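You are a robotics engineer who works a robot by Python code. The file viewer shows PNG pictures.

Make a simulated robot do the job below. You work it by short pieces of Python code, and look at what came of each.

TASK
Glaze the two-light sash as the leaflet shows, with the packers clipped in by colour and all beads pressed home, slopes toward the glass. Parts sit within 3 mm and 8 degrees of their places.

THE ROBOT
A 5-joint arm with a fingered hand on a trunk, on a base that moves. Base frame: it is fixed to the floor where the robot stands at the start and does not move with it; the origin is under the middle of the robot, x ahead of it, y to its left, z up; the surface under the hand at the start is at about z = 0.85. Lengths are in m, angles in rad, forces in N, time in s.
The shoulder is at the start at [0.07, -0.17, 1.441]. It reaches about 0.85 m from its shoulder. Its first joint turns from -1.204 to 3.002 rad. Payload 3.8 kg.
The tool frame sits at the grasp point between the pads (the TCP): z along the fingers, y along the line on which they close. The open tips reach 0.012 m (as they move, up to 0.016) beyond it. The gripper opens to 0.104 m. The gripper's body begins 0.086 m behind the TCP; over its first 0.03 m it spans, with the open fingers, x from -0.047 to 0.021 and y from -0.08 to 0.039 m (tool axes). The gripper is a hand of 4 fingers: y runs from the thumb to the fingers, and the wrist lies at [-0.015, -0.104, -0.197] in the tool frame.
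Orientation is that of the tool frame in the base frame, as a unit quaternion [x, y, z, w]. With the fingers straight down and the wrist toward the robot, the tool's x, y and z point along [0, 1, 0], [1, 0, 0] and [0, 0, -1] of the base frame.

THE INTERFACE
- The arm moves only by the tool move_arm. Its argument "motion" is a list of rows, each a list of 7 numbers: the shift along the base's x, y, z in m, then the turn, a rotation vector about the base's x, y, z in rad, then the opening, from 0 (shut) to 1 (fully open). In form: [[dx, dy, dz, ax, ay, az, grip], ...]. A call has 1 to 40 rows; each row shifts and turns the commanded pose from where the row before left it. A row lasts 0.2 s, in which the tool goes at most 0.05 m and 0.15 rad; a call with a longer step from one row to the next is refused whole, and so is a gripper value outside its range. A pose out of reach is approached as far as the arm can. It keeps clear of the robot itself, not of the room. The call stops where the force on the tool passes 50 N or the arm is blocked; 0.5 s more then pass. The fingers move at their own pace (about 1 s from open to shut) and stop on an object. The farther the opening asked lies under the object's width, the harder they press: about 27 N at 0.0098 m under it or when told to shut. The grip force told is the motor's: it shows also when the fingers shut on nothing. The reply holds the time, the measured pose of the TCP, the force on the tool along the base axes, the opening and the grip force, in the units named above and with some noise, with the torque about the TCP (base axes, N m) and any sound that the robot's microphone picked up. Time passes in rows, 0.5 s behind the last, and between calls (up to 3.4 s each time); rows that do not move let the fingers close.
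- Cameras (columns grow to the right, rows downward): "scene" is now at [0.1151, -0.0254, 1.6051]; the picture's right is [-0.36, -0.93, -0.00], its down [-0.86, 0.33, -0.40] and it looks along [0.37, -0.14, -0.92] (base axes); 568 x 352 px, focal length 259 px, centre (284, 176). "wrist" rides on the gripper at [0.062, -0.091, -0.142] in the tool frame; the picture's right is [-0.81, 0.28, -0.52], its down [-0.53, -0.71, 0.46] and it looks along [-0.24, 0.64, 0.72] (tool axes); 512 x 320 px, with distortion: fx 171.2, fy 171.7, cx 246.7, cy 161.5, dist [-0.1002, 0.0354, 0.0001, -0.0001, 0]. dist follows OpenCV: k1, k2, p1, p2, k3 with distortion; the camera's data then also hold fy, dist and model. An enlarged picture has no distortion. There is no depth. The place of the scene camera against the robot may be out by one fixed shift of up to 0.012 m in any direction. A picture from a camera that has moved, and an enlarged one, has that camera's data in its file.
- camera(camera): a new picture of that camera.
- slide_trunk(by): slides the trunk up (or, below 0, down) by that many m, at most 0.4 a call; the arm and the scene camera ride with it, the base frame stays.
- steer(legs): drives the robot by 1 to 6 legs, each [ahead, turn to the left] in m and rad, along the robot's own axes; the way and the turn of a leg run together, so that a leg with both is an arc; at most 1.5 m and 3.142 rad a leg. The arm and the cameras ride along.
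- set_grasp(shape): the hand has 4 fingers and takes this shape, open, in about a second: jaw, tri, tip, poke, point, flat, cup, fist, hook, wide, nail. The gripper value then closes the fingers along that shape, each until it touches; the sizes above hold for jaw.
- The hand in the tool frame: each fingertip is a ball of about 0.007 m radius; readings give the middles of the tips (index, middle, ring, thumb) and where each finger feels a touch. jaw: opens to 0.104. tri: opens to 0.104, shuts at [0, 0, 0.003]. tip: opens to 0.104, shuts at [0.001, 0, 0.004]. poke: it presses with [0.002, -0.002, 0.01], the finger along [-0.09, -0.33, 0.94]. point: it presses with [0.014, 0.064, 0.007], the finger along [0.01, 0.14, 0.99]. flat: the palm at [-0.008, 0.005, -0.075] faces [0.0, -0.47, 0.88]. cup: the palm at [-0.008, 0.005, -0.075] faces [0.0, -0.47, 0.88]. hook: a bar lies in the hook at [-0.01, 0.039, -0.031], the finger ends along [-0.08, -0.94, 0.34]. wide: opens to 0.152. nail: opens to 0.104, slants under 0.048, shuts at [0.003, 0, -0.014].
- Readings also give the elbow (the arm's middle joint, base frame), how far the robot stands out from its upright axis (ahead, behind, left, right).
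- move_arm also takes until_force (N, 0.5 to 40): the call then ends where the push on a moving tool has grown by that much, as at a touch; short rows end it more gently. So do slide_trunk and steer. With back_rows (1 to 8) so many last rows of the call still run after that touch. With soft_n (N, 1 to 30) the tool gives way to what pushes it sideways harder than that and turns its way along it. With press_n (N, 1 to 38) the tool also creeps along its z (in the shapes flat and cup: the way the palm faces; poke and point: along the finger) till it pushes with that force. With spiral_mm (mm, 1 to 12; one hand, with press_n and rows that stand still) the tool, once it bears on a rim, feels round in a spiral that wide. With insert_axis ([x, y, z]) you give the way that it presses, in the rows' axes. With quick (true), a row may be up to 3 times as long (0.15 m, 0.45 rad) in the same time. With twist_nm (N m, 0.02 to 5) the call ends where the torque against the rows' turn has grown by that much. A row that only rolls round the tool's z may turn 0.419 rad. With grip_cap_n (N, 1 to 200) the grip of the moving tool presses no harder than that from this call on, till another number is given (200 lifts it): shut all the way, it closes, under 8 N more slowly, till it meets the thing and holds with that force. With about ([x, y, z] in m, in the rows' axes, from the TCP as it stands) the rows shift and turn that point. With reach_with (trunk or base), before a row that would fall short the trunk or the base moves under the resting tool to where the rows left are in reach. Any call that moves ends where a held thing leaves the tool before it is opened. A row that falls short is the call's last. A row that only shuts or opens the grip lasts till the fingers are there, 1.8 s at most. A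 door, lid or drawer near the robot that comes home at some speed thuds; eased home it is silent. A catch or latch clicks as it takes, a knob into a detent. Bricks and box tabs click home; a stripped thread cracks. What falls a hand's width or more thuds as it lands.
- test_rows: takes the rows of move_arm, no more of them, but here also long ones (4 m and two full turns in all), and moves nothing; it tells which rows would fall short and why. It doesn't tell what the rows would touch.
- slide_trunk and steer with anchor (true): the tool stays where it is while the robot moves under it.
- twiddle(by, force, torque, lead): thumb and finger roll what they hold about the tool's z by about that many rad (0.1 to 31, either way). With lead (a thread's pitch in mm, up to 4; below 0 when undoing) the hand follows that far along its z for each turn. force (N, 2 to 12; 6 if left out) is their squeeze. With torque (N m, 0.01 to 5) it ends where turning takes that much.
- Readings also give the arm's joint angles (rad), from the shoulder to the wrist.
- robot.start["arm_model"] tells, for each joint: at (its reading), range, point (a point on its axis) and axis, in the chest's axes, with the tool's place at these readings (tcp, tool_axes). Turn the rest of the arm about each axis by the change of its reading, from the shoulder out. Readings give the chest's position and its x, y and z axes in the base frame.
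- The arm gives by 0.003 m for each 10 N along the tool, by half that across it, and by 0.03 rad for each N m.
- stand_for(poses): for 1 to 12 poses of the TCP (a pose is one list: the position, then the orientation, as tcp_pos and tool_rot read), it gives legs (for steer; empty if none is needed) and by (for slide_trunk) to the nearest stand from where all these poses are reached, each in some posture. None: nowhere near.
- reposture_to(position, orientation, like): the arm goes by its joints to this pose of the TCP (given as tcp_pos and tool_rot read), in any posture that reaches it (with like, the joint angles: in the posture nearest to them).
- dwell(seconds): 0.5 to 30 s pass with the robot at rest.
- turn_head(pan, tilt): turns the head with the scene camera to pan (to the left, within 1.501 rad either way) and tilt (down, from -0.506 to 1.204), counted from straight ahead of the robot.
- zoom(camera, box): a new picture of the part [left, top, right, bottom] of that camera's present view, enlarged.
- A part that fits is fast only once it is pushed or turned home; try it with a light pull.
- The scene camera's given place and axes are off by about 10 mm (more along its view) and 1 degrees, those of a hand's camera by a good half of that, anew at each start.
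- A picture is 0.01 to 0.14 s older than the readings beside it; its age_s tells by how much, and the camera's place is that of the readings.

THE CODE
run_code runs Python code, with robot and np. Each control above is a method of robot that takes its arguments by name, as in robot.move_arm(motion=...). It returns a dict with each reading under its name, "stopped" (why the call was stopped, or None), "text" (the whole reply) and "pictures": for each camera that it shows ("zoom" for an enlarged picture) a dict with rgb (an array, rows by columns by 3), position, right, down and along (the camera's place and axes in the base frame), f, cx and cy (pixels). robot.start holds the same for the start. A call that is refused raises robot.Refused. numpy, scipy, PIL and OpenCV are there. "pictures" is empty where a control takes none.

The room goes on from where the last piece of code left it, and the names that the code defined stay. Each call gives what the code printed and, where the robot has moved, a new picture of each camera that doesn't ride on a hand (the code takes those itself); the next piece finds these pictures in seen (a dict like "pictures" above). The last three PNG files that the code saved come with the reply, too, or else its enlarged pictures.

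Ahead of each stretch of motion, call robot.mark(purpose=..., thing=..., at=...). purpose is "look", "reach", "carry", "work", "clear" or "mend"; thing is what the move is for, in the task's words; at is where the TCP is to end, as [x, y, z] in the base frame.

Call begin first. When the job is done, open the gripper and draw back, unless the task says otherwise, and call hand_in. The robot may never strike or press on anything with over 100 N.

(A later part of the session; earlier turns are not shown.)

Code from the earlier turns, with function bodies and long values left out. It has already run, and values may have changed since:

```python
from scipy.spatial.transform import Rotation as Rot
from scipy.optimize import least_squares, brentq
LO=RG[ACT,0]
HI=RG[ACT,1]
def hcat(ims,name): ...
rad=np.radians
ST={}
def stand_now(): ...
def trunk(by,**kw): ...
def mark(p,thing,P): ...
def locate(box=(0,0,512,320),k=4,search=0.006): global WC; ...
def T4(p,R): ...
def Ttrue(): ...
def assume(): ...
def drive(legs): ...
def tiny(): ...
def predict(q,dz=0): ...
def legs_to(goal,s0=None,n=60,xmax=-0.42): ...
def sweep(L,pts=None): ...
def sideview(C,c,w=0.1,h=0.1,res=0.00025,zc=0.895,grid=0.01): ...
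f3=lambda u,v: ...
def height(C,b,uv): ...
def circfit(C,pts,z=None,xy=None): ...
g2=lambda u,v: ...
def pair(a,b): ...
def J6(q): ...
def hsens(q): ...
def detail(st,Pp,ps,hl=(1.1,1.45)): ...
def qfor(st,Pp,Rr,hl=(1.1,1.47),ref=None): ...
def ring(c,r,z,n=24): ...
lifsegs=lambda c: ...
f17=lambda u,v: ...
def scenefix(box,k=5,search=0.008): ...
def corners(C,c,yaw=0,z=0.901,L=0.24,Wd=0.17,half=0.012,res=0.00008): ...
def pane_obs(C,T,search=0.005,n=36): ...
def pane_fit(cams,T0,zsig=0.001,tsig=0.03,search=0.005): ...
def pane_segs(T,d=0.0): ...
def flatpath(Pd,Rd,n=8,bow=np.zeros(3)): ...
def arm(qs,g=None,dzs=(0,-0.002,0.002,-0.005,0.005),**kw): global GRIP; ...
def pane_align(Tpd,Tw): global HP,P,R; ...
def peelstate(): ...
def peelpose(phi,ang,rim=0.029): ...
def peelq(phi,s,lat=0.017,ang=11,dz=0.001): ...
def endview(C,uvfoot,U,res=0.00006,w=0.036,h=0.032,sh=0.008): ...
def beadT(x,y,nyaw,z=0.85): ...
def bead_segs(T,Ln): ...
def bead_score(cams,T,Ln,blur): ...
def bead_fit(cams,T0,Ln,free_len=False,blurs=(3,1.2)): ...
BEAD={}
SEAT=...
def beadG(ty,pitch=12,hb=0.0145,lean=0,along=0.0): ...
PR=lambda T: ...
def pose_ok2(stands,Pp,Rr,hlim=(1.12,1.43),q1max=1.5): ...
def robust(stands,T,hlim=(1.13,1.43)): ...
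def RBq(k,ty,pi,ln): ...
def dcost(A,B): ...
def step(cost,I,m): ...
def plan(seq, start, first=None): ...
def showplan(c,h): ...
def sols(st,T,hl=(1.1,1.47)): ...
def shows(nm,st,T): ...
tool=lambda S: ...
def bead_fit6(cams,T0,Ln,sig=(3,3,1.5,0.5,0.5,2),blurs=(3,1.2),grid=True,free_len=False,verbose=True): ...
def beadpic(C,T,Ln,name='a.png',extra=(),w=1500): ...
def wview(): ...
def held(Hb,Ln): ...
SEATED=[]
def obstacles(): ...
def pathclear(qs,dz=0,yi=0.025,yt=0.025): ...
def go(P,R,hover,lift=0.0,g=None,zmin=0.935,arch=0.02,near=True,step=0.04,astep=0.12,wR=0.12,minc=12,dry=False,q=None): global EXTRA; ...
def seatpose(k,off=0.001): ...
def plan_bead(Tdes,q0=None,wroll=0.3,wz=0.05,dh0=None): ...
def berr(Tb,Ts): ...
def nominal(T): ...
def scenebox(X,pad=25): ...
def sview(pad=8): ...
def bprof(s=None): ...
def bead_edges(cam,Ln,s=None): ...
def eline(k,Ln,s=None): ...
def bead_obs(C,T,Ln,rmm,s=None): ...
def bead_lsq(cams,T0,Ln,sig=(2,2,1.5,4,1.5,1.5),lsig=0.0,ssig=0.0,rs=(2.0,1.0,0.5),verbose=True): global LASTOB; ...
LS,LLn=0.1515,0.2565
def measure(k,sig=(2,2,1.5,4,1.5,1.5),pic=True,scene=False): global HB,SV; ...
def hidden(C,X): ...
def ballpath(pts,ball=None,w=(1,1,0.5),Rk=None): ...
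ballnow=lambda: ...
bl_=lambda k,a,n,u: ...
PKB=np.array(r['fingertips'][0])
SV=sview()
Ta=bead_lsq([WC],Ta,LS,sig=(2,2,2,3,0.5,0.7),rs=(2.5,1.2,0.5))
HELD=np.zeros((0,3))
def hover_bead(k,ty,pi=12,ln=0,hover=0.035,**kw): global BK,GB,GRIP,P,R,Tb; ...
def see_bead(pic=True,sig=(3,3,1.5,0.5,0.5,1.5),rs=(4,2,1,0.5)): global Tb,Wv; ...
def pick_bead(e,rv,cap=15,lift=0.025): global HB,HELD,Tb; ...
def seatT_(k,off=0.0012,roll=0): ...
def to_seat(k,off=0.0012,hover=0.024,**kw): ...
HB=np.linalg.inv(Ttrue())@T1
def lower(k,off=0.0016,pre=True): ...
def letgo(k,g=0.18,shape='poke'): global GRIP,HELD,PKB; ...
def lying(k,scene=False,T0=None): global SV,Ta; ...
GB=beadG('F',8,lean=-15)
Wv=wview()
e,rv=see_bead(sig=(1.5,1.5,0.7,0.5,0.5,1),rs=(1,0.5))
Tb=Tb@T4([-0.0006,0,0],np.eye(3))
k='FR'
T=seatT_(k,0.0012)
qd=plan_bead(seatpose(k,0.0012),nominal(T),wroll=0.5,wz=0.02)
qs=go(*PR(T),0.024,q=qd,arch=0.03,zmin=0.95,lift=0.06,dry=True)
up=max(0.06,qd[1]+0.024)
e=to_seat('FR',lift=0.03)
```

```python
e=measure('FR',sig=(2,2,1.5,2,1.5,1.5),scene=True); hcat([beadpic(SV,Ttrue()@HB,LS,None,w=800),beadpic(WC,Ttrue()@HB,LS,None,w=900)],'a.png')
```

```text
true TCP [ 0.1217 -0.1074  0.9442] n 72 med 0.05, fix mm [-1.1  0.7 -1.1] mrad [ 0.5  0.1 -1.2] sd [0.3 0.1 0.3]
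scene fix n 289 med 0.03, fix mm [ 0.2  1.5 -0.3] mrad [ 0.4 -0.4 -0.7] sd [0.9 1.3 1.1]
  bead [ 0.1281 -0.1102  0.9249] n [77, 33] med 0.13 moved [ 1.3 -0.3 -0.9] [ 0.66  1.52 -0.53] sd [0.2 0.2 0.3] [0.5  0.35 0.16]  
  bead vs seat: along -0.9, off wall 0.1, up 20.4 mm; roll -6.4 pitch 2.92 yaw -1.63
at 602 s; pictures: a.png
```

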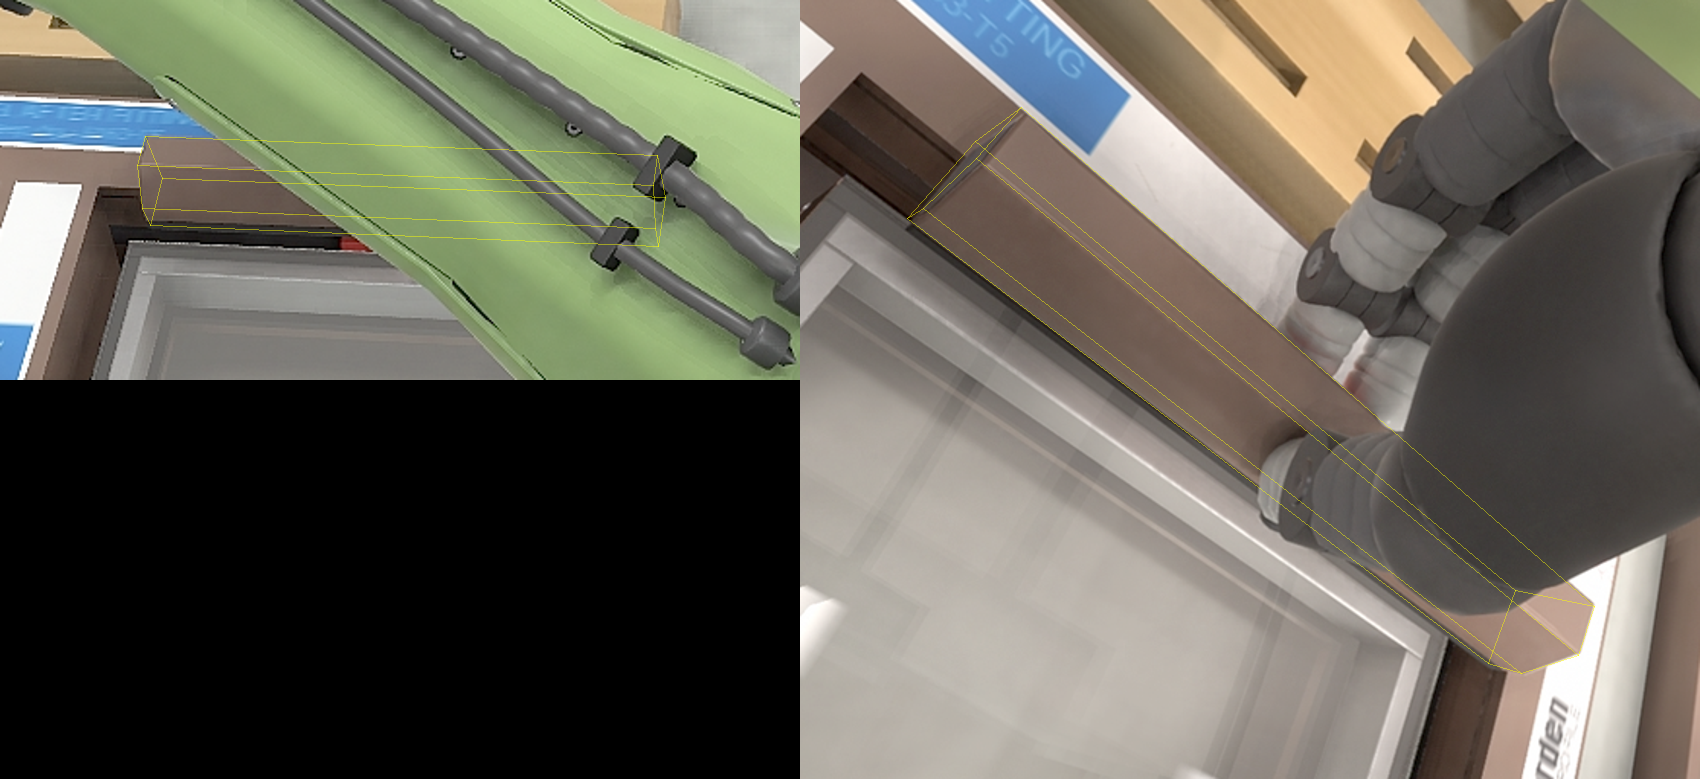

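```python
def multifit(cams,T0,Ln,n=14,sd=(1,0.7,0.7,2,1.2,0.8),sig=(2,2,1.5,3,2,2),seed=0):
    rng=np.random.default_rng(seed); out=[]; c=np.array([0,0.006,0.017])
    for i in range(n):
        x=rng.normal(size=6)*np.r_[np.array(sd[:3])*1e-3,rad(np.array(sd[3:],float))]*(i>0)
        T=bead_lsq(cams,T0@T4(c+x[:3],Rot.from_rotvec(x[3:]).as_matrix())@T4(-c,np.eye(3)),Ln,sig=sig,rs=(2,1,0.6,0.5),verbose=False)
        w=np.array([o[3] for o in LASTOB[0]]); out.append((float(np.sum(np.exp(-(LASTOB[1]/0.00015)**2))),T))
    out.sort(key=lambda o:-o[0]); return out
out=multifit([WC],Ttrue()@HB,LS)
for s_,T in out[:8]: print('%.1f'%s_,end=''); berr(T,SEAT['FR'])
r=robot.camera(camera='wrist'); print(r.get('touch'),r.get('fingertips'),r.get('gripper_width'))
H_=np.linalg.inv(Ttrue())@out[0][1]
if r.get('touch'): print([np.round((np.linalg.inv(H_)@np.r_[t,1])[:3]*1000,1).tolist() for t in r['touch'] if t],[np.round((np.linalg.inv(H_)@np.r_[t,1])[:3]*1000,1).tolist() for t in r['fingertips']])
beadpic(WC,out[0][1],LS,w=1500)
```

```text
51.7  bead vs seat: along -0.2, off wall 1.9, up 21.2 mm; roll -2.5 pitch 1.91 yaw -0.99
51.6  bead vs seat: along 0.7, off wall 2.1, up 21.6 mm; roll -2.8 pitch 2.25 yaw -1.14
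39.3  bead vs seat: along -0.7, off wall 0.0, up 20.4 mm; roll -6.4 pitch 3.06 yaw -1.72
39.3  bead vs seat: along -1.4, off wall -0.1, up 20.1 mm; roll -6.3 pitch 2.84 yaw -1.62
38.7  bead vs seat: along -1.7, off wall -0.0, up 20.3 mm; roll -6.5 pitch 2.39 yaw -1.42
38.6  bead vs seat: along -2.8, off wall -0.3, up 19.8 mm; roll -6.6 pitch 2.17 yaw -1.31
38.6  bead vs seat: along -0.4, off wall 0.2, up 20.7 mm; roll -6.6 pitch 2.97 yaw -1.66
38.5  bead vs seat: along -1.3, off wall 0.1, up 20.5 mm; roll -6.5 pitch 2.49 yaw -1.47
None None None
at 602 s; pictures: a.png
```

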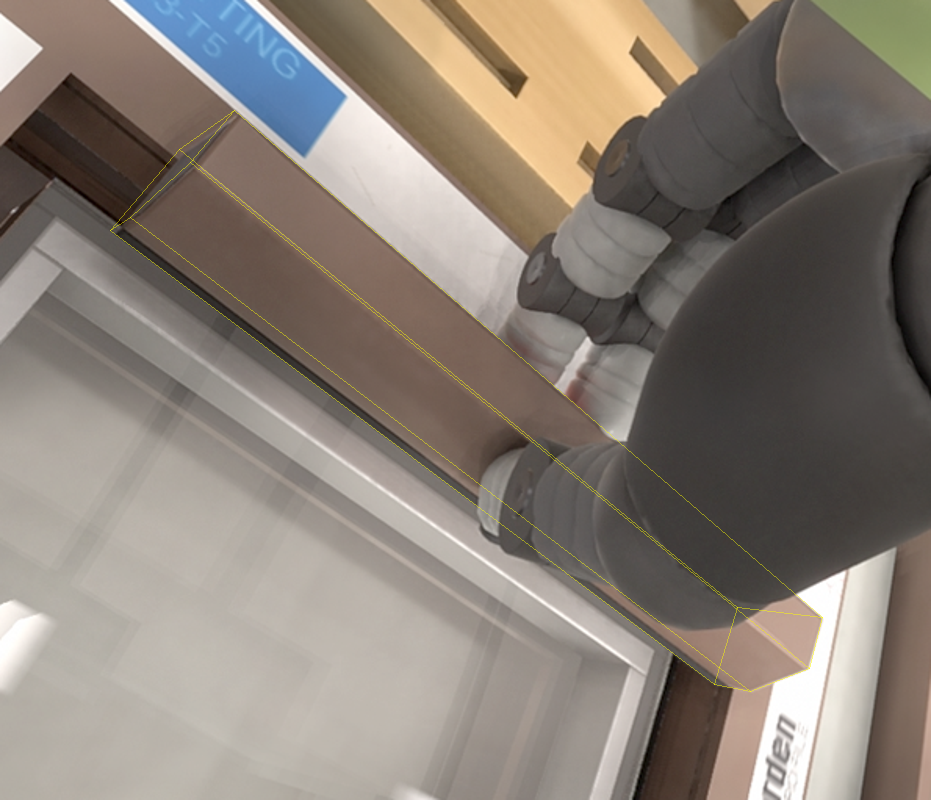

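```python
def turnabout(T,rv,c=(0,0.006,0.017)):
    c=np.array(c); return T@T4(c,Rot.from_rotvec(rad(np.array(rv,float))).as_matrix())@T4(-c,np.eye(3))
Tm=turnabout(out[0][1],[0,-0.8,0.4]); HB=np.linalg.inv(Ttrue())@Tm; HELD=held(HB,LS); berr(Tm,SEAT['FR'])
def measure(k,sig=(2,2,1.5,3,1.2,1.2),pic=True,scene=False,n=10):
    global HB,SV,HELD
    Ln=LS if k[0] in 'NF' else LLn
    locate((0,0,512,320)); cams=[WC]
    if scene: SV=sview(); cams.append(SV)
    out=multifit(cams,Ttrue()@HB,Ln,n=n,sig=sig,sd=(1,0.7,0.7,2,0.6,0.5)); print('  scores',[round(o[0]) for o in out[:5]]); Tb2=out[0][1]; HB=np.linalg.inv(Ttrue())@Tb2; HELD=held(HB,Ln); e=berr(Tb2,SEAT[k])
    if pic:
        if scene: hcat([beadpic(SV,Tb2,Ln,None,w=800),beadpic(WC,Tb2,Ln,None,w=900)],'a.png')
        else: beadpic(WC,Tb2,Ln,extra=bead_segs(SEAT[k],Ln))
    return e
e=lower('FR',off=0.0016); e=measure('FR')
```

```text
bead vs seat: along 0.0, off wall 1.9, up 21.2 mm; roll -2.5 pitch 1.12 yaw -0.57
  plan: err mm [0. 0.] deg [-3.9  0.2 -0. ] dh -0.0209 s 2.2
t 602.7 [ 0.1194 -0.109   0.9462] F [0.2, 0.7, -0.6] w 0.0075 ff 15 h 1.4068
  bead vs seat: along -0.2, off wall 2.3, up 19.5 mm; roll -3.7 pitch 0.36 yaw 0.21
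t 604.3 [ 0.1207 -0.1084  0.9336] F [0.4, 0.7, 0.4] w 0.0076 ff 15 h 1.3910 the force on the tool changed by as much as was asked; the c
  bead vs seat: along 1.0, off wall 1.7, up 8.7 mm; roll -3.8 pitch 0.39 yaw 0.14
true TCP [ 0.1219 -0.1069  0.9326] n 69 med 0.05, fix mm [-0.7  0.5 -0.1] mrad [-0.2  0.2 -0.4] sd [0.3 0.1 0.2]
  scores [45, 41, 40, 39, 39]
  bead vs seat: along 0.2, off wall 1.7, up 10.8 mm; roll -4.6 pitch 0.15 yaw 1.01
at 604 s; pictures: scene, a.png
```

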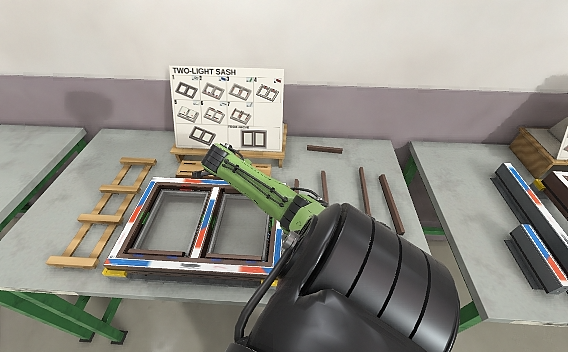

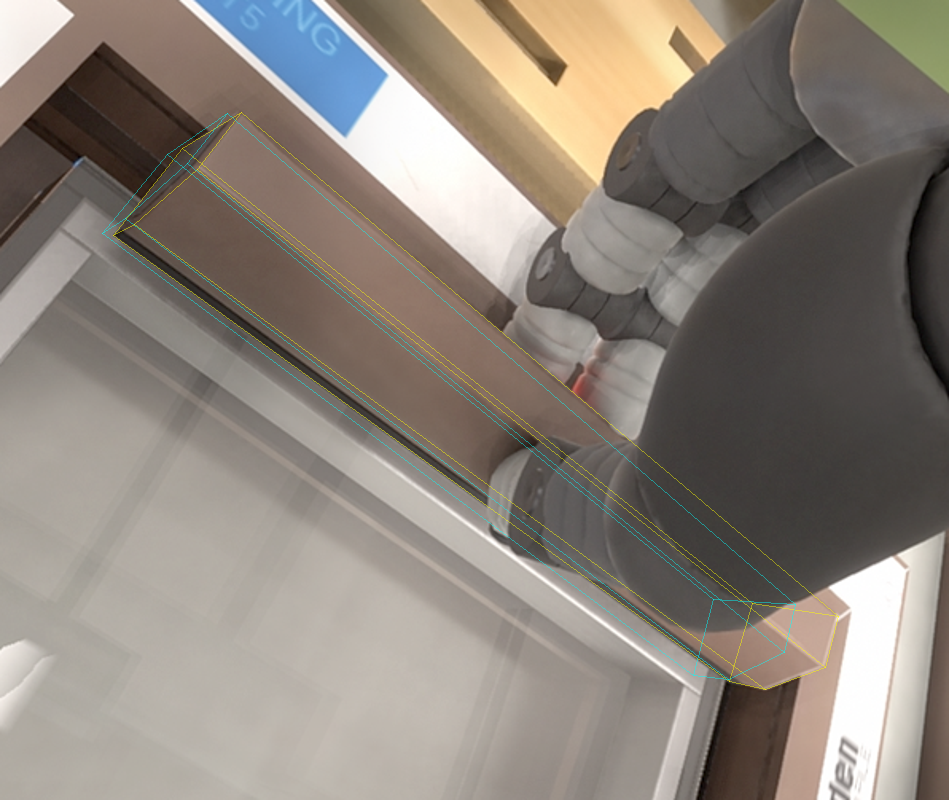

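```python
def lying(k,scene=False,T0=None,n0s=(0.0003,0.002,0.004,0.006),pic=True):
    global Ta,SV
    Ln=LS if k[0] in 'NF' else LLn; locate((0,0,512,320)); cams=[WC]
    if scene: SV=sview(); cams.append(SV)
    out=[]
    for n0 in (n0s if T0 is None else (0,)):
      for da in (-0.0015,0.0015):
        T=bead_lsq(cams,(SEAT[k]@T4([0,n0,0.0003],np.eye(3)) if T0 is None else T0)@T4([da,0,0],np.eye(3)),Ln,sig=(2,3,0.5,1.5,0.2,1.2),rs=(2.5,1.5,0.8,0.5),verbose=False); out.append((float(np.sum(np.exp(-(LASTOB[1]/0.00015)**2))),T))
    print('  scores',[round(o[0]) for o in out]); Ta=max(out,key=lambda o:o[0])[1]
    if pic:
        if scene: hcat([beadpic(SV,Ta,Ln,None,w=800),beadpic(WC,Ta,Ln,None,w=900)],'a.png')
        else: beadpic(WC,Ta,Ln,extra=bead_segs(SEAT[k],Ln))
    return berr(Ta,SEAT[k])
inb=lambda k:np.round((np.linalg.inv(SEAT[k])@np.r_[ballnow(),1])[:3]*1000,1)
mark('work','short bead',ST['pt']); e=letgo('FR'); print(inb('FR'))
```

```text
t 605.4 [ 0.1202 -0.1084  0.9339] F [-0.3, 1.1, 2.3] w 0.0170 ff 0 h 1.3911
  tips [0.0078, 0.0146, 0.0037] [0.0006, -0.0185, 0.003]
t 606.4 [ 0.1213 -0.1084  0.9529] F [-0.1, 0.2, 1.0] w 0.0171 ff 0 h 1.4100
t 608.0 [ 0.1203 -0.1079  0.9531] F [0.2, 0.1, 0.2] w 0.0000 ff 0 h 1.4112
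true TCP [ 0.1214 -0.1069  0.9524] n 74 med 0.05, fix mm [-1.2  0.5 -0.4] mrad [ 0.   0.2 -1.1] sd [0.3 0.1 0.2]
  scores [31, 25, 50, 48, 13, 47, 9, 13]
  bead vs seat: along -0.1, off wall 3.5, up 0.4 mm; roll 2.2 pitch 0.03 yaw 1.90
[ 3.6  6.1 43.8]
at 608 s; pictures: scene, a.png
```

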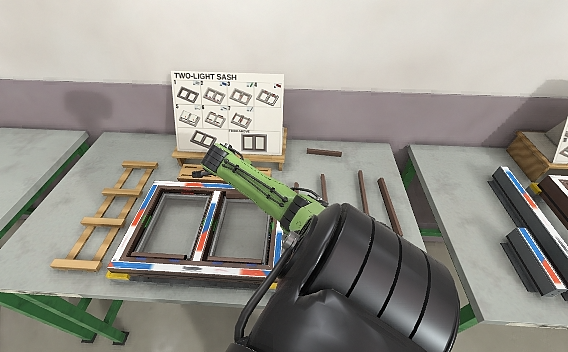

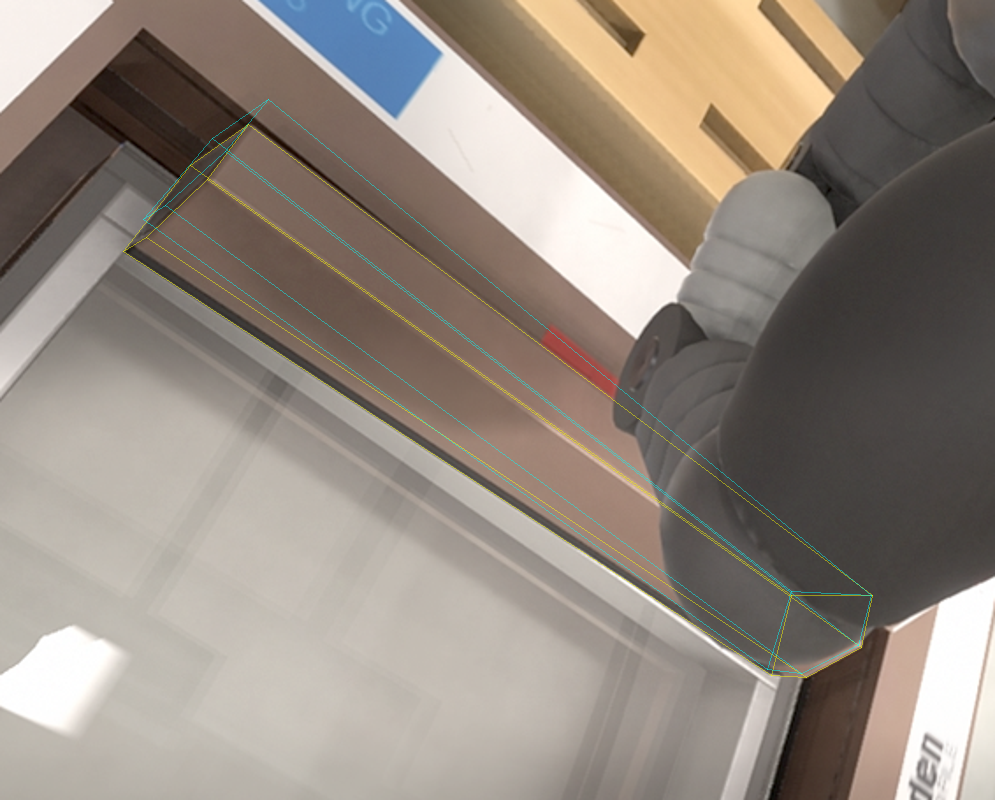

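```python
k='FR'; print('finger dir in seat',np.round(SEAT[k][:3,:3].T@ST['Rt']@[-0.09,-0.33,0.94],2))
mark('work','short bead',bl_(k,0.005,0.020,0.011)-ST['Rt']@PKB)
qs=ballpath([bl_(k,0.005,0.022,0.040),bl_(k,0.005,0.035,0.028),bl_(k,0.005,0.036,0.0145)]); r=arm(qs,step=0.012)
locate((0,0,512,320)); print(inb(k))
r=arm(ballpath([bl_(k,0.005,0.030,0.012),bl_(k,0.005,0.021,0.0115)]),step=0.004,until_force=6); print(r['touch'])
e=lying(k); print(inb(k))
```

```text
finger dir in seat [-0.34  0.41 -0.85]
  turn at the end [1.2 1.2 1.3] [ 0.24  0.58  1.33 -1.5   0.91]
t 609.7 [ 0.0893 -0.107   0.9236] F [0.0, 0.6, 0.2] w 0.0000 ff 0 h 1.4112
true TCP [ 0.0922 -0.1057  0.923 ] n 66 med 0.05, fix mm [-0.2  2.1 -0.1] mrad [-0.   0.2 -0.5] sd [0.3 0.1 0.2]
[ 4.8 35.4 14.4]
  turn at the end [-0.1 -0.1 -0.1] [ 0.28  0.59  1.26 -1.45  0.89]
t 611.1 [ 0.104  -0.1071  0.9216] F [-1.4, -0.1, 1.2] w 0.0000 ff 0 h 1.4114
[[0.0061, 0.007, 0.0029], None, None, None]
true TCP [ 0.1058 -0.1055  0.9203] n 65 med 0.06, fix mm [1.  1.  0.2] mrad [ 0.2  0.1 -1.3] sd [0.3 0.1 0.2]
  scores [17, 19, 19, 20, 14, 18, 14, 14]
  bead vs seat: along 1.5, off wall 0.5, up 0.3 mm; roll 1.9 pitch -0.03 yaw -0.14
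[ 5.1 21.7 11.7]
at 611 s; pictures: scene, a.png
```

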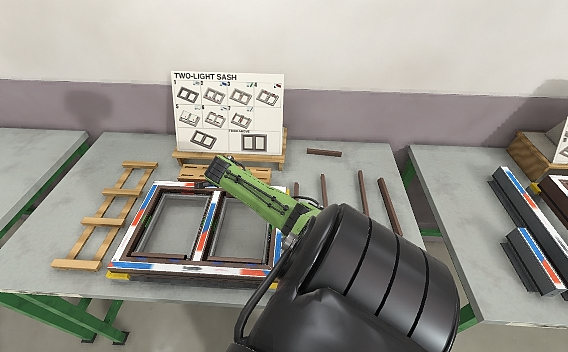

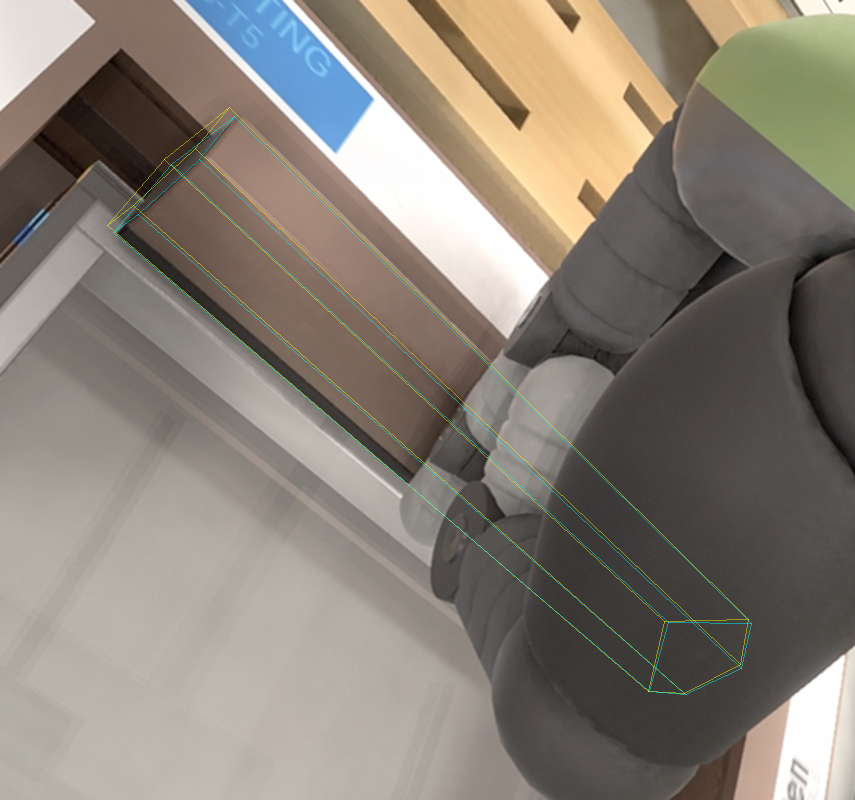

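```python
FD=np.array([-0.09,-0.33,0.94]); FD/=np.linalg.norm(FD)
def ballpath2(pts,fds,q=None,dz=0):
    qs=[]; q=ST['q'] if q is None else q
    for X,fd in zip(pts,fds):
        q0=q.copy(); fd=np.array(fd,float)/np.linalg.norm(fd)
        def res(q):
            p,Rr=predict(q,dz); return np.r_[(p+Rr@PKB-X)*100,(Rr@FD-fd)*1.0,0.15*(q-q0),5*np.minimum(np.minimum(q-LO,HI-q)-0.1,0)]
        q=least_squares(res,np.clip(q,LO+.021,HI-.021),bounds=(LO+.02,HI-.02)).x; qs.append(q)
        p,Rr=predict(q,dz); print('   fd',np.round(Rr@FD,2),np.round(q,2),'s %.1f'%hsens(q)[0],'turn %.0f'%np.degrees(Rot.from_matrix(Rr@ST['Rt'].T).magnitude()))
    return qs
f0=ST['Rt']@FD; f1=np.array([0,0,-1.])*0.55+0.45*f0
qs=ballpath2([bl_(k,0.004,0.026,0.020),bl_(k,0.002,0.022,0.035),bl_(k,0,0.0055,0.038)],[f0,0.6*f0+0.4*f1,f1]); tiny()
```

```text
fd [-0.42 -0.33 -0.84] [ 0.27  0.6   1.3  -1.5   0.9 ] s 2.0 turn 1
   fd [-0.34 -0.27 -0.9 ] [ 0.18  0.64  1.43 -1.47  1.  ] s 1.8 turn 7
   fd [-0.21 -0.16 -0.96] [ 0.04  0.7   1.52 -1.26  1.14] s 1.3 turn 17
at 611 s; pictures: a.png
```

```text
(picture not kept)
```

```python
mark('work','short bead',bl_(k,0,0.0055,0.027)-ST['Rt']@PKB)
r=arm(qs,step=0.012); e=lying(k,n0s=(0.0003,0.002)); b=inb(k); print(b)
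if 2.5<b[1]<8.5 and e[1]<0.002:
    r=trunk(-0.02,until_force=20); print(r.get('heard'),r['touch']); assume(); print(inb(k))
```

```text
t 612.8 [ 0.1203 -0.1124  0.9476] F [0.6, -1.1, 0.1] w 0.0000 ff 0 h 1.4104
true TCP [ 0.1216 -0.1111  0.9462] n 80 med 0.04, fix mm [ 0.3  0.9 -0.5] mrad [ 0.3  0.1 -1.5] sd [0.3 0.1 0.2]
  scores [22, 22, 48, 48]
  bead vs seat: along -0.7, off wall 2.0, up 0.1 mm; roll -2.3 pitch -0.07 yaw 0.12
[ 0.3  5.3 38.2]
at 613 s; pictures: scene, a.png
```

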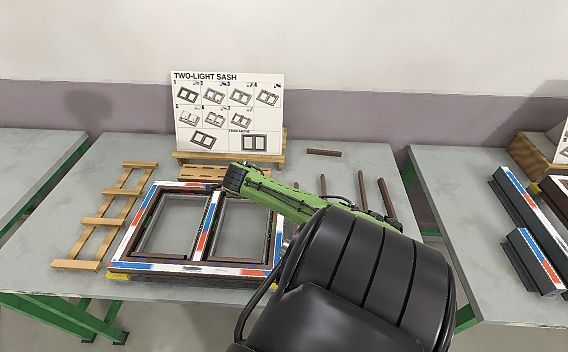

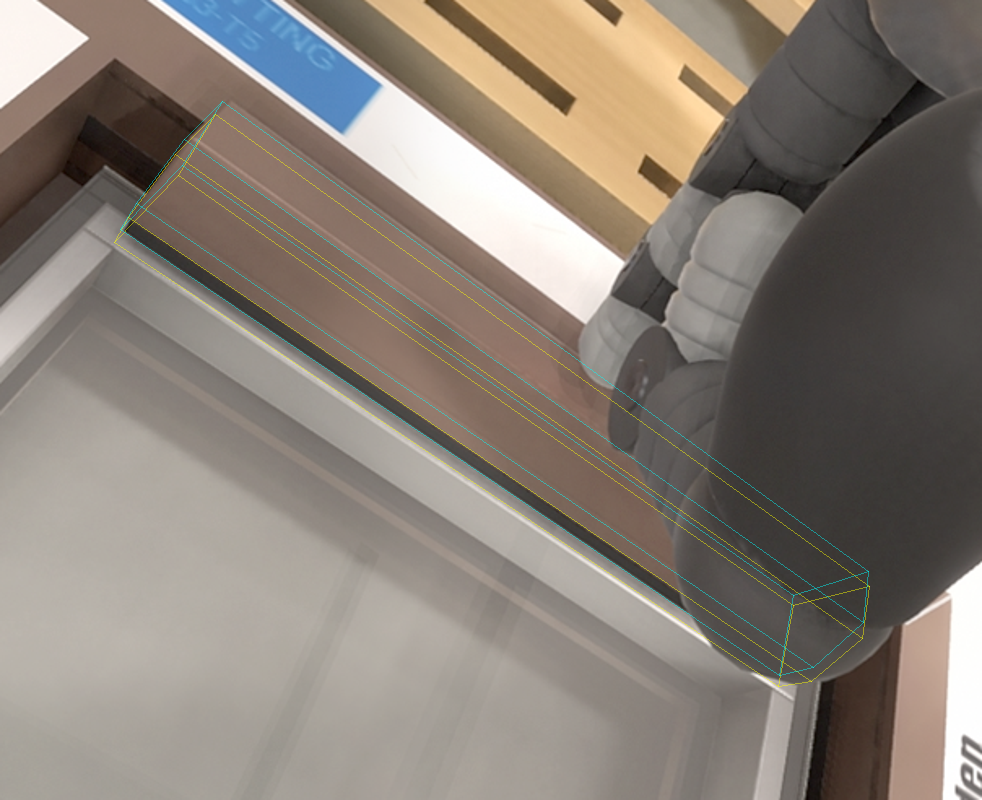

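```python
r=trunk(-0.02,until_force=20); print(r.get('heard'),r['touch']); assume(); print(inb(k)); tiny()
```

```text
t 615.3 [ 0.1223 -0.1113  0.9382] F [-0.8, -1.0, 5.3] w 0.0000 ff 0 h 1.3962 the force on the tool changed by as much as was asked; the c snap
snap [[0.0054, 0.0035, 0.0092], None, None, None]
[ 2.3  3.3 28.9]
at 615 s; pictures: scene, a.png
```

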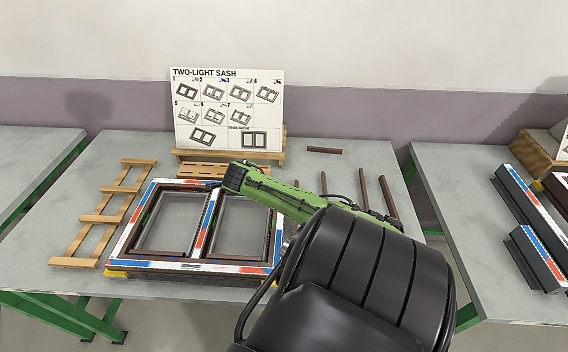

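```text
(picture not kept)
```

```python
SEATED.append('FR'); assume()
showplan(*plan([('S4','FL','T')],stand_now()))
for st in [(-0.415,-0.23,34),(-0.43,-0.23,34),(-0.43,-0.25,38),(-0.445,-0.27,42),(-0.42,-0.25,40),(-0.42,-0.27,45)]:
    st=(st[0],st[1],rad(st[2])); print(np.round(np.array(st)*[1,1,57.3],3)); shows(' S4',st,BEAD['S4'][0]@beadG('T',12,lean=-15))
    for a in (74,82,90): shows('  FL %d'%a,(st[0],st[1],rad(a)),SEAT['FL']@beadG('T',12,lean=-15))
tiny()
```

```text
cost 0.93
    ('S4', 'T', 12, -15) [-0.415 -0.23  34.003] m 0.44 h 1.24
    ('FL', 'T', 12, -15) [-0.415 -0.23  82.006] m 0.25 h 1.16
[-0.415 -0.23  34.003]
 S4 ['h 1.241 m 0.51 s 2.3 [ 0.61  0.65  0.96 -0.93  0.36]']
  FL 74 []
  FL 82 ['h 1.155 m 0.28 s 2.9 [-0.88  2.01  1.04  1.55  0.51]']
  FL 90 ['h 1.233 m 0.14 s 1.7 [-1.01  1.82  0.96  1.51  0.38]']
[-0.43  -0.23  34.003]
 S4 ['h 1.220 m 0.45 s 2.8 [ 0.69  0.65  0.9  -0.94  0.31]']
  FL 74 []
  FL 82 ['h 1.125 m 0.30 s 3.9 [-0.85  2.02  0.95  1.65  0.54]']
  FL 90 ['h 1.212 m 0.15 s 2.0 [-1.    1.83  0.87  1.59  0.4 ]']
[-0.43  -0.25  38.003]
 S4 ['h 1.246 m 0.43 s 2.2 [ 0.62  0.69  0.88 -0.89  0.4 ]']
  FL 74 []
  FL 82 []
  FL 90 ['h 1.182 m 0.20 s 2.5 [-0.95  1.87  0.84  1.64  0.46]']
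[-0.445 -0.27  42.003]
 S4 ['h 1.249 m 0.33 s 2.2 [ 0.64  0.73  0.78 -0.85  0.43]']
  FL 74 []
  FL 82 []
  FL 90 []
[-0.42  -0.25  40.003]
 S4 ['h 1.282 m 0.41 s 1.7 [ 0.53  0.71  0.86 -0.82  0.48]']
  FL 74 []
  FL 82 []
  FL 90 ['h 1.199 m 0.19 s 2.2 [-0.96  1.86  0.9   1.57  0.45]']
[-0.42  -0.27  45.003]
 S4 ['h 1.308 m 0.36 s 1.3 [ 0.45  0.76  0.81 -0.77  0.59]']
  FL 74 []
  FL 82 []
  FL 90 ['h 1.163 m 0.25 s 2.9 [-0.91  1.9   0.87  1.63  0.52]']
at 615 s; pictures: a.png
```

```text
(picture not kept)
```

```python
for pi,ln in ((12,-15),(12,-8),(12,0)):
  print(pi,ln)
  for x in (-0.425,-0.44):
    for y in (-0.24,-0.21,-0.18,-0.15,-0.12):
        A=np.arange(0,60,3.); m1,h1=robust([(x,y,rad(a)) for a in A],BEAD['S4'][0]@beadG('T',pi,lean=ln),(1.12,1.43))
        B=np.arange(56,100,2.); m2,h2=robust([(x,y,rad(a)) for a in B],SEAT['FL']@beadG('T',pi,lean=ln),(1.14,1.43))
        print('  ',x,y,'S4',[(int(a),round(m,2),round(h,2)) for a,m,h in zip(A,m1,np.ravel(h1)) if m>0.12][-3:],'FL',[(int(a),round(m,2),round(h,2)) for a,m,h in zip(B,m2,np.ravel(h2)) if m>0.12][:3])
tiny()
```

```text
12 -15
   -0.425 -0.24 S4 [(36, np.float64(0.38), np.float64(1.24)), (39, np.float64(0.27), np.float64(1.28)), (42, np.float64(0.15), np.float64(1.31))] FL [(84, np.float64(0.25), np.float64(1.14)), (86, np.float64(0.22), np.float64(1.17)), (88, np.float64(0.19), np.float64(1.19))]
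   -0.425 -0.21 S4 [(33, np.float64(0.26), np.float64(1.25)), (36, np.float64(0.12), np.float64(1.29))] FL [(80, np.float64(0.24), np.float64(1.15)), (82, np.float64(0.2), np.float64(1.18)), (84, np.float64(0.17), np.float64(1.2))]
   -0.425 -0.18 S4 [] FL [(76, np.float64(0.23), np.float64(1.16)), (78, np.float64(0.18), np.float64(1.19)), (80, np.float64(0.15), np.float64(1.21))]
   -0.425 -0.15 S4 [] FL [(72, np.float64(0.22), np.float64(1.16)), (74, np.float64(0.17), np.float64(1.19)), (76, np.float64(0.14), np.float64(1.21))]
   -0.425 -0.12 S4 [] FL [(68, np.float64(0.21), np.float64(1.16)), (70, np.float64(0.16), np.float64(1.19)), (72, np.float64(0.12), np.float64(1.22))]
   -0.44 -0.24 S4 [(39, np.float64(0.18), np.float64(1.26))] FL [(88, np.float64(0.2), np.float64(1.16)), (90, np.float64(0.17), np.float64(1.18)), (92, np.float64(0.15), np.float64(1.19))]
   -0.44 -0.21 S4 [] FL [(82, np.float64(0.21), np.float64(1.15)), (84, np.float64(0.18), np.float64(1.18)), (86, np.float64(0.15), np.float64(1.19))]
   -0.44 -0.18 S4 [] FL [(78, np.float64(0.2), np.float64(1.16)), (80, np.float64(0.16), np.float64(1.19)), (82, np.float64(0.13), np.float64(1.2))]
   -0.44 -0.15 S4 [] FL [(74, np.float64(0.18), np.float64(1.17)), (76, np.float64(0.15), np.float64(1.19))]
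   -0.44 -0.12 S4 [] FL [(70, np.float64(0.17), np.float64(1.17)), (72, np.float64(0.13), np.float64(1.2))]
12 -8
   -0.425 -0.24 S4 [] FL [(86, np.float64(0.18), np.float64(1.15)), (88, np.float64(0.15), np.float64(1.17)), (90, np.float64(0.12), np.float64(1.19))]
   -0.425 -0.21 S4 [] FL [(82, np.float64(0.16), np.float64(1.16)), (84, np.float64(0.13), np.float64(1.19))]
   -0.425 -0.18 S4 [] FL [(78, np.float64(0.15), np.float64(1.17))]
   -0.425 -0.15 S4 [] FL [(72, np.float64(0.18), np.float64(1.15)), (74, np.float64(0.13), np.float64(1.18))]
   -0.425 -0.12 S4 [] FL [(68, np.float64(0.17), np.float64(1.16))]
   -0.44 -0.24 S4 [] FL [(90, np.float64(0.14), np.float64(1.16))]
   -0.44 -0.21 S4 [] FL [(84, np.float64(0.14), np.float64(1.16))]
   -0.44 -0.18 S4 [] FL [(78, np.float64(0.16), np.float64(1.15)), (80, np.float64(0.12), np.float64(1.17))]
   -0.44 -0.15 S4 [] FL [(74, np.float64(0.14), np.float64(1.16))]
   -0.44 -0.12 S4 [] FL [(70, np.float64(0.13), np.float64(1.17))]
12 0
   -0.425 -0.24 S4 [] FL []
   -0.425 -0.21 S4 [] FL []
   -0.425 -0.18 S4 [] FL []
   -0.425 -0.15 S4 [] FL []
   -0.425 -0.12 S4 [] FL []
   -0.44 -0.24 S4 [] FL []
   -0.44 -0.21 S4 [] FL []
   -0.44 -0.18 S4 [] FL []
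   -0.44 -0.15 S4 [] FL []
   -0.44 -0.12 S4 [] FL []
at 615 s; pictures: a.png
```

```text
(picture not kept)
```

```python
st=(-0.423,-0.228,rad(34)); L=legs_to(np.array(st),xmax=-0.415); 
mark('clear','short bead',ST['pt']+[0,0,0.03]); trunk(0.03); sweep(L); e=lying('FR',n0s=(0.0,0.0006))
mark('reach','short bead',PR(BEAD['S4'][0]@beadG('T',12,lean=-15))[0]); r=drive(L); print(r['stopped'])
s=stand_now(); shows('S4',s,BEAD['S4'][0]@beadG('T',12,lean=-15))
for a in (82,84,86): shows('  FL %d'%a,(s[0],s[1],rad(a)),SEAT['FL']@beadG('T',12,lean=-15))
assume(); P,R=PR(BEAD['S4'][0]@beadG('T',12,lean=-15)); qs=go(P,R,0.035,zmin=0.94,arch=0.02,near=False,dry=True)
for q in qs: p_,R_=predict(q); print(np.round(p_,3),np.round(R_[:,2],2),np.round(q,2))
```

```text
legs [(0.005, -33), (0.147, 2)] cost 0.35
t 616.4 [ 0.1232 -0.1104  0.9633] F [0.3, -0.5, 0.1] w 0.0000 ff 0 h 1.4250
   ([-0.55, -0.31], 55, [0.15, -0.24, 0.96])
   ([-0.55, -0.31], 44, [0.15, -0.37, 0.96])
   ([-0.54, -0.31], 32, [0.13, -0.51, 0.96])
   ([-0.5, -0.28], 33, [0.17, -0.48, 0.96])
   ([-0.46, -0.26], 33, [0.21, -0.44, 0.96])
   ([-0.42, -0.23], 34, [0.26, -0.41, 0.96])
true TCP [ 0.1238 -0.1088  0.9637] n 83 med 0.05, fix mm [-1.1  1.2 -0.6] mrad [ 1.3  0.1 -1.2] sd [0.3 0.2 0.2]
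  scores [46, 55, 54, 55]
  bead vs seat: along -0.3, off wall 0.4, up 0.5 mm; roll 0.5 pitch 0.02 yaw -0.04
t 619.8 [ 0.2555 -0.4089  0.9648] F [-0.5, 0.0, -0.8] w 0.0000 ff 0 h 1.4260
  stand -0.420 -0.226 33.9
None
S4 ['h 1.241 m 0.47 s 2.4 [ 0.64  0.65  0.92 -0.91  0.34]']
  FL 82 ['h 1.157 m 0.27 s 2.8 [-0.89  2.    1.02  1.56  0.5 ]']
  FL 84 ['h 1.182 m 0.22 s 2.3 [-0.93  1.95  1.    1.54  0.46]']
  FL 86 ['h 1.202 m 0.19 s 2.0 [-0.97  1.9   0.98  1.53  0.43]']
  path: rows 6, lowest 0.949, highest TCP 1.056, most tilt 19 deg +0.000 h 1.242 [ 0.63  0.65  0.93 -0.92  0.35]
  clear {}
[ 0.274 -0.407  0.979] [ 0.09 -0.12 -0.99] [ 0.1   0.71  1.5  -1.26  1.07]
[ 0.29  -0.405  0.993] [ 0.1  -0.14 -0.98] [ 0.15  0.71  1.46 -1.25  1.  ]
[ 0.307 -0.404  1.006] [ 0.11 -0.16 -0.98] [ 0.21  0.71  1.43 -1.24  0.93]
[ 0.323 -0.402  1.017] [ 0.12 -0.18 -0.98] [ 0.26  0.71  1.38 -1.22  0.86]
[ 0.34  -0.4    1.027] [ 0.13 -0.2  -0.97] [ 0.32  0.7   1.33 -1.19  0.78]
[ 0.357 -0.399  1.036] [ 0.14 -0.21 -0.97] [ 0.38  0.7   1.27 -1.15  0.7 ]
[ 0.373 -0.397  1.042] [ 0.15 -0.23 -0.96] [ 0.44  0.69  1.2  -1.1   0.61]
[ 0.39  -0.395  1.047] [ 0.16 -0.24 -0.96] [ 0.5   0.68  1.12 -1.05  0.52]
[ 0.406 -0.394  1.051] [ 0.17 -0.26 -0.95] [ 0.56  0.66  1.03 -0.99  0.44]
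[ 0.422 -0.392  1.055] [ 0.18 -0.27 -0.94] [ 0.63  0.65  0.93 -0.92  0.35]
at 620 s; pictures: scene, a.png
```

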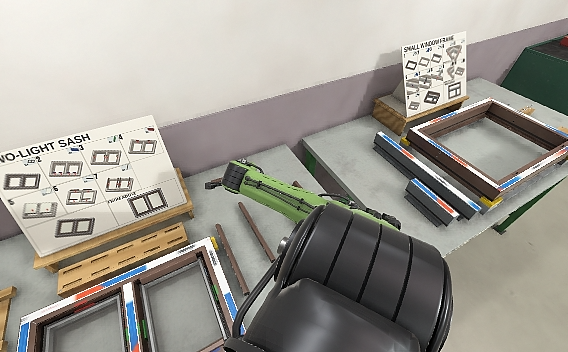

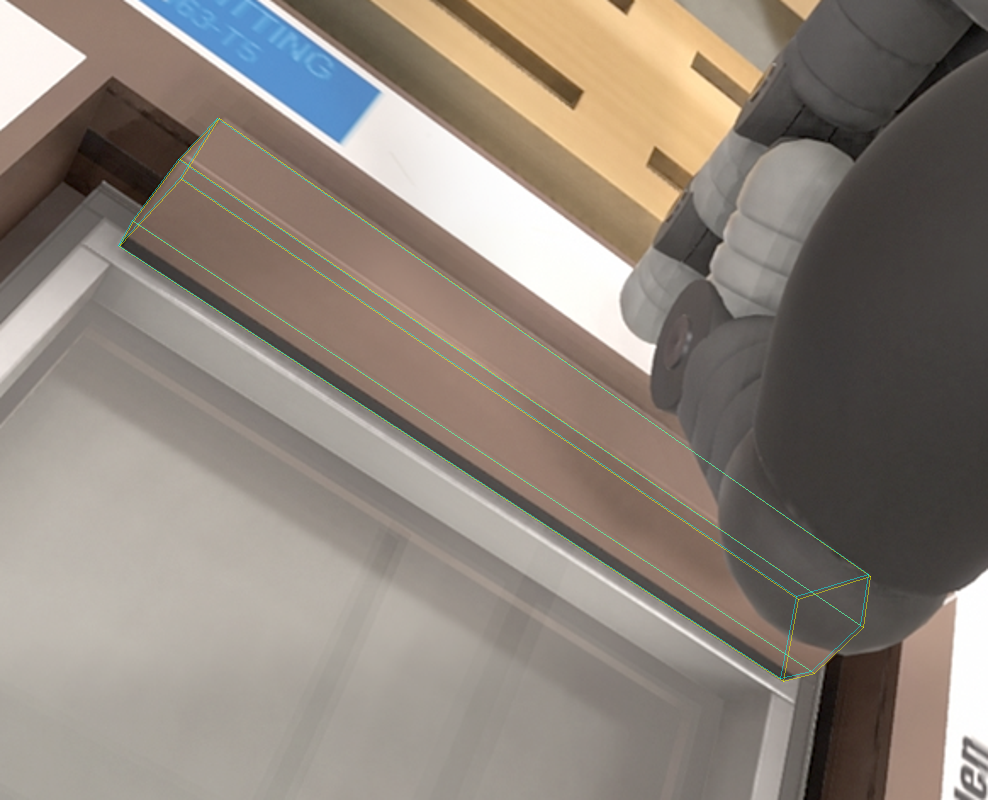

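```python
def see_bead(pic=True,sig=(3,3,1.0,0.5,0.5,1.5),rs=(4,2,1,0.5),das=(-0.004,0,0.004)):
    global Tb,Wv
    Ln=BEAD[BK][1]; Wv=wview(); out=[]
    for da in das:
        T=bead_lsq([Wv],Tb@T4([da,0,0],np.eye(3)),Ln,sig=sig,rs=rs,verbose=False); out.append((float(np.sum(np.exp(-(LASTOB[1]/0.00015)**2))),T))
    print('  scores',[round(o[0]) for o in out]); Tb=max(out,key=lambda o:o[0])[1]; print('  bead',np.round(Tb[:3,3],4),'n-yaw %.1f'%np.degrees(np.arctan2(Tb[1,1],Tb[0,1])))
    if pic: beadpic(Wv,Tb,Ln)
    D=np.linalg.inv(Tb)@Ttrue(); e=D[:3,3]-GB[:3,3]; rv=np.degrees(Rot.from_matrix(D[:3,:3]@GB[:3,:3].T).as_rotvec()); print('  hand err (along, across, up)',np.round(e*1000,1),'deg',np.round(rv,1)); return e,rv
e,rv=hover_bead('S4','T',12,-15,arch=0.0)
```

```text
t 620.7 [ 0.2546 -0.4103  0.9645] F [0.2, 0.6, -0.8] w 0.0951 ff 0 h 1.4248
  path: rows 6, lowest 0.949, highest TCP 1.055, most tilt 19 deg +0.000 h 1.241 [ 0.64  0.65  0.92 -0.91  0.34]
  clear {}
t 622.5 [ 0.4183 -0.3919  1.0522] F [-0.4, 0.2, -0.2] w 0.0348 ff 0 h 1.4248
t 624.7 [ 0.4181 -0.392   0.9049] F [-0.9, 0.0, 0.3] w 0.0351 ff 0 h 1.2779
  scores [45, 43, 42]
  bead [ 0.4168 -0.3923  0.8512] n-yaw -5.0
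  hand err (along, across, up) [-0.6 -2.  34.8] deg [-0.1  0.3 -0. ]
at 625 s; pictures: scene, a.png
```

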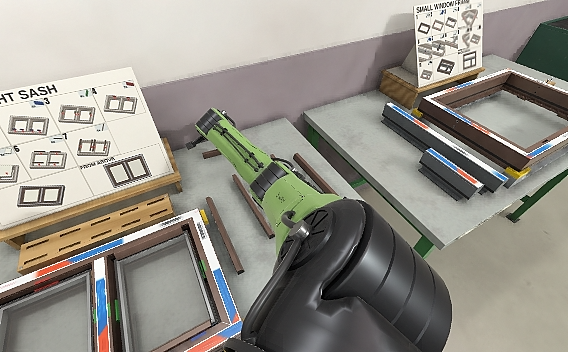

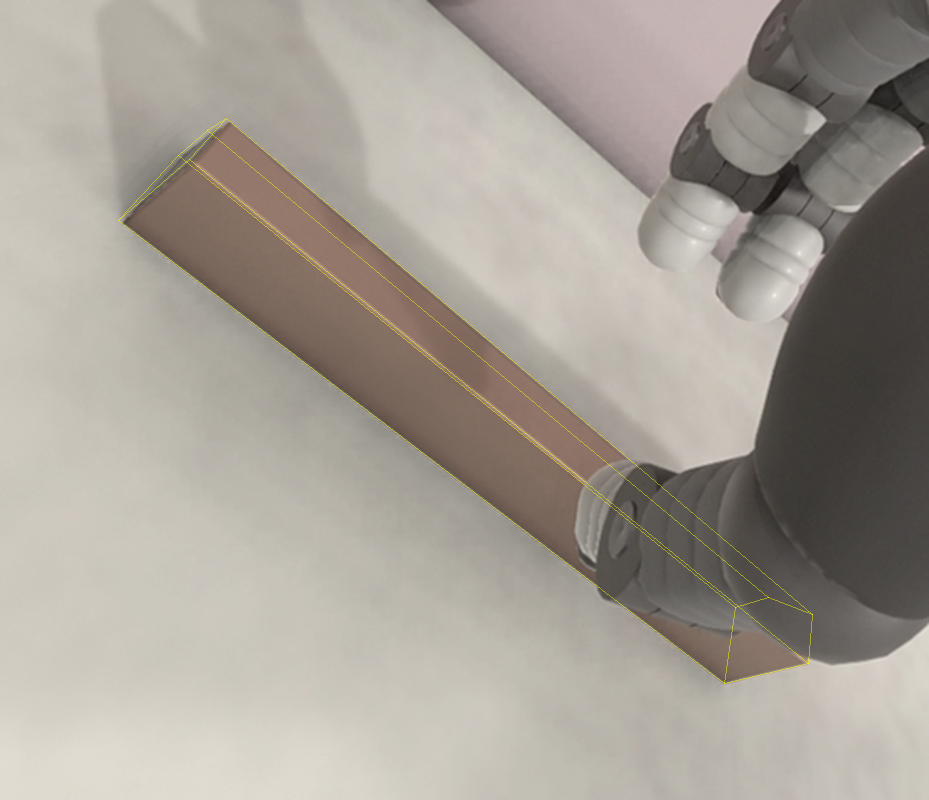

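```python
pick_bead(e,rv,lift=0.03)
```

```text
t 627.4 [ 0.4185 -0.3925  0.8705] F [0.8, -0.7, -0.2] w 0.0351 ff 0 h 1.2434
  scores [35, 39, 35]
  bead [ 0.4155 -0.3926  0.8504] n-yaw -5.1
  hand err (along, across, up) [ 0.5 -1.5 -0.6] deg [-0.5  0.2 -0.1]
t 628.9 [ 0.4182 -0.3921  0.8704] F [0.7, 0.4, 0.6] w 0.0067 ff 16 h 1.2434
  tips [0.0097, 0.0108, 0.0036] [0.0004, -0.0147, 0.0031]
t 629.7 [ 0.418  -0.3922  0.8708] F [-0.1, -0.2, 1.8] w 0.0055 ff 15 h 1.2434
t 630.8 [ 0.419  -0.3918  0.8987] F [-0.6, 0.5, -0.8] w 0.0059 ff 15 h 1.2711
[[0.0103, 0.007, 0.0065], [-0.009, 0.005, 0.0052], None, [0.0004, -0.0097, 0.0039]]
  bead [ 0.4123 -0.3939  0.8782] n [73] med 0.04 moved [ 0.8 -3.1 -0.2] [-2.83 -1.55  0.99] sd [1.2 0.6 0.6] [0.83 0.48 0.49]  
  touches on the bead [[-9.8, 15.9, 13.1], [8.8, 13.1, 18.2], [-0.2, -1.2, 13.8]] turned [-2.9 -1.6  1. ]
at 631 s; pictures: scene, a.png
```

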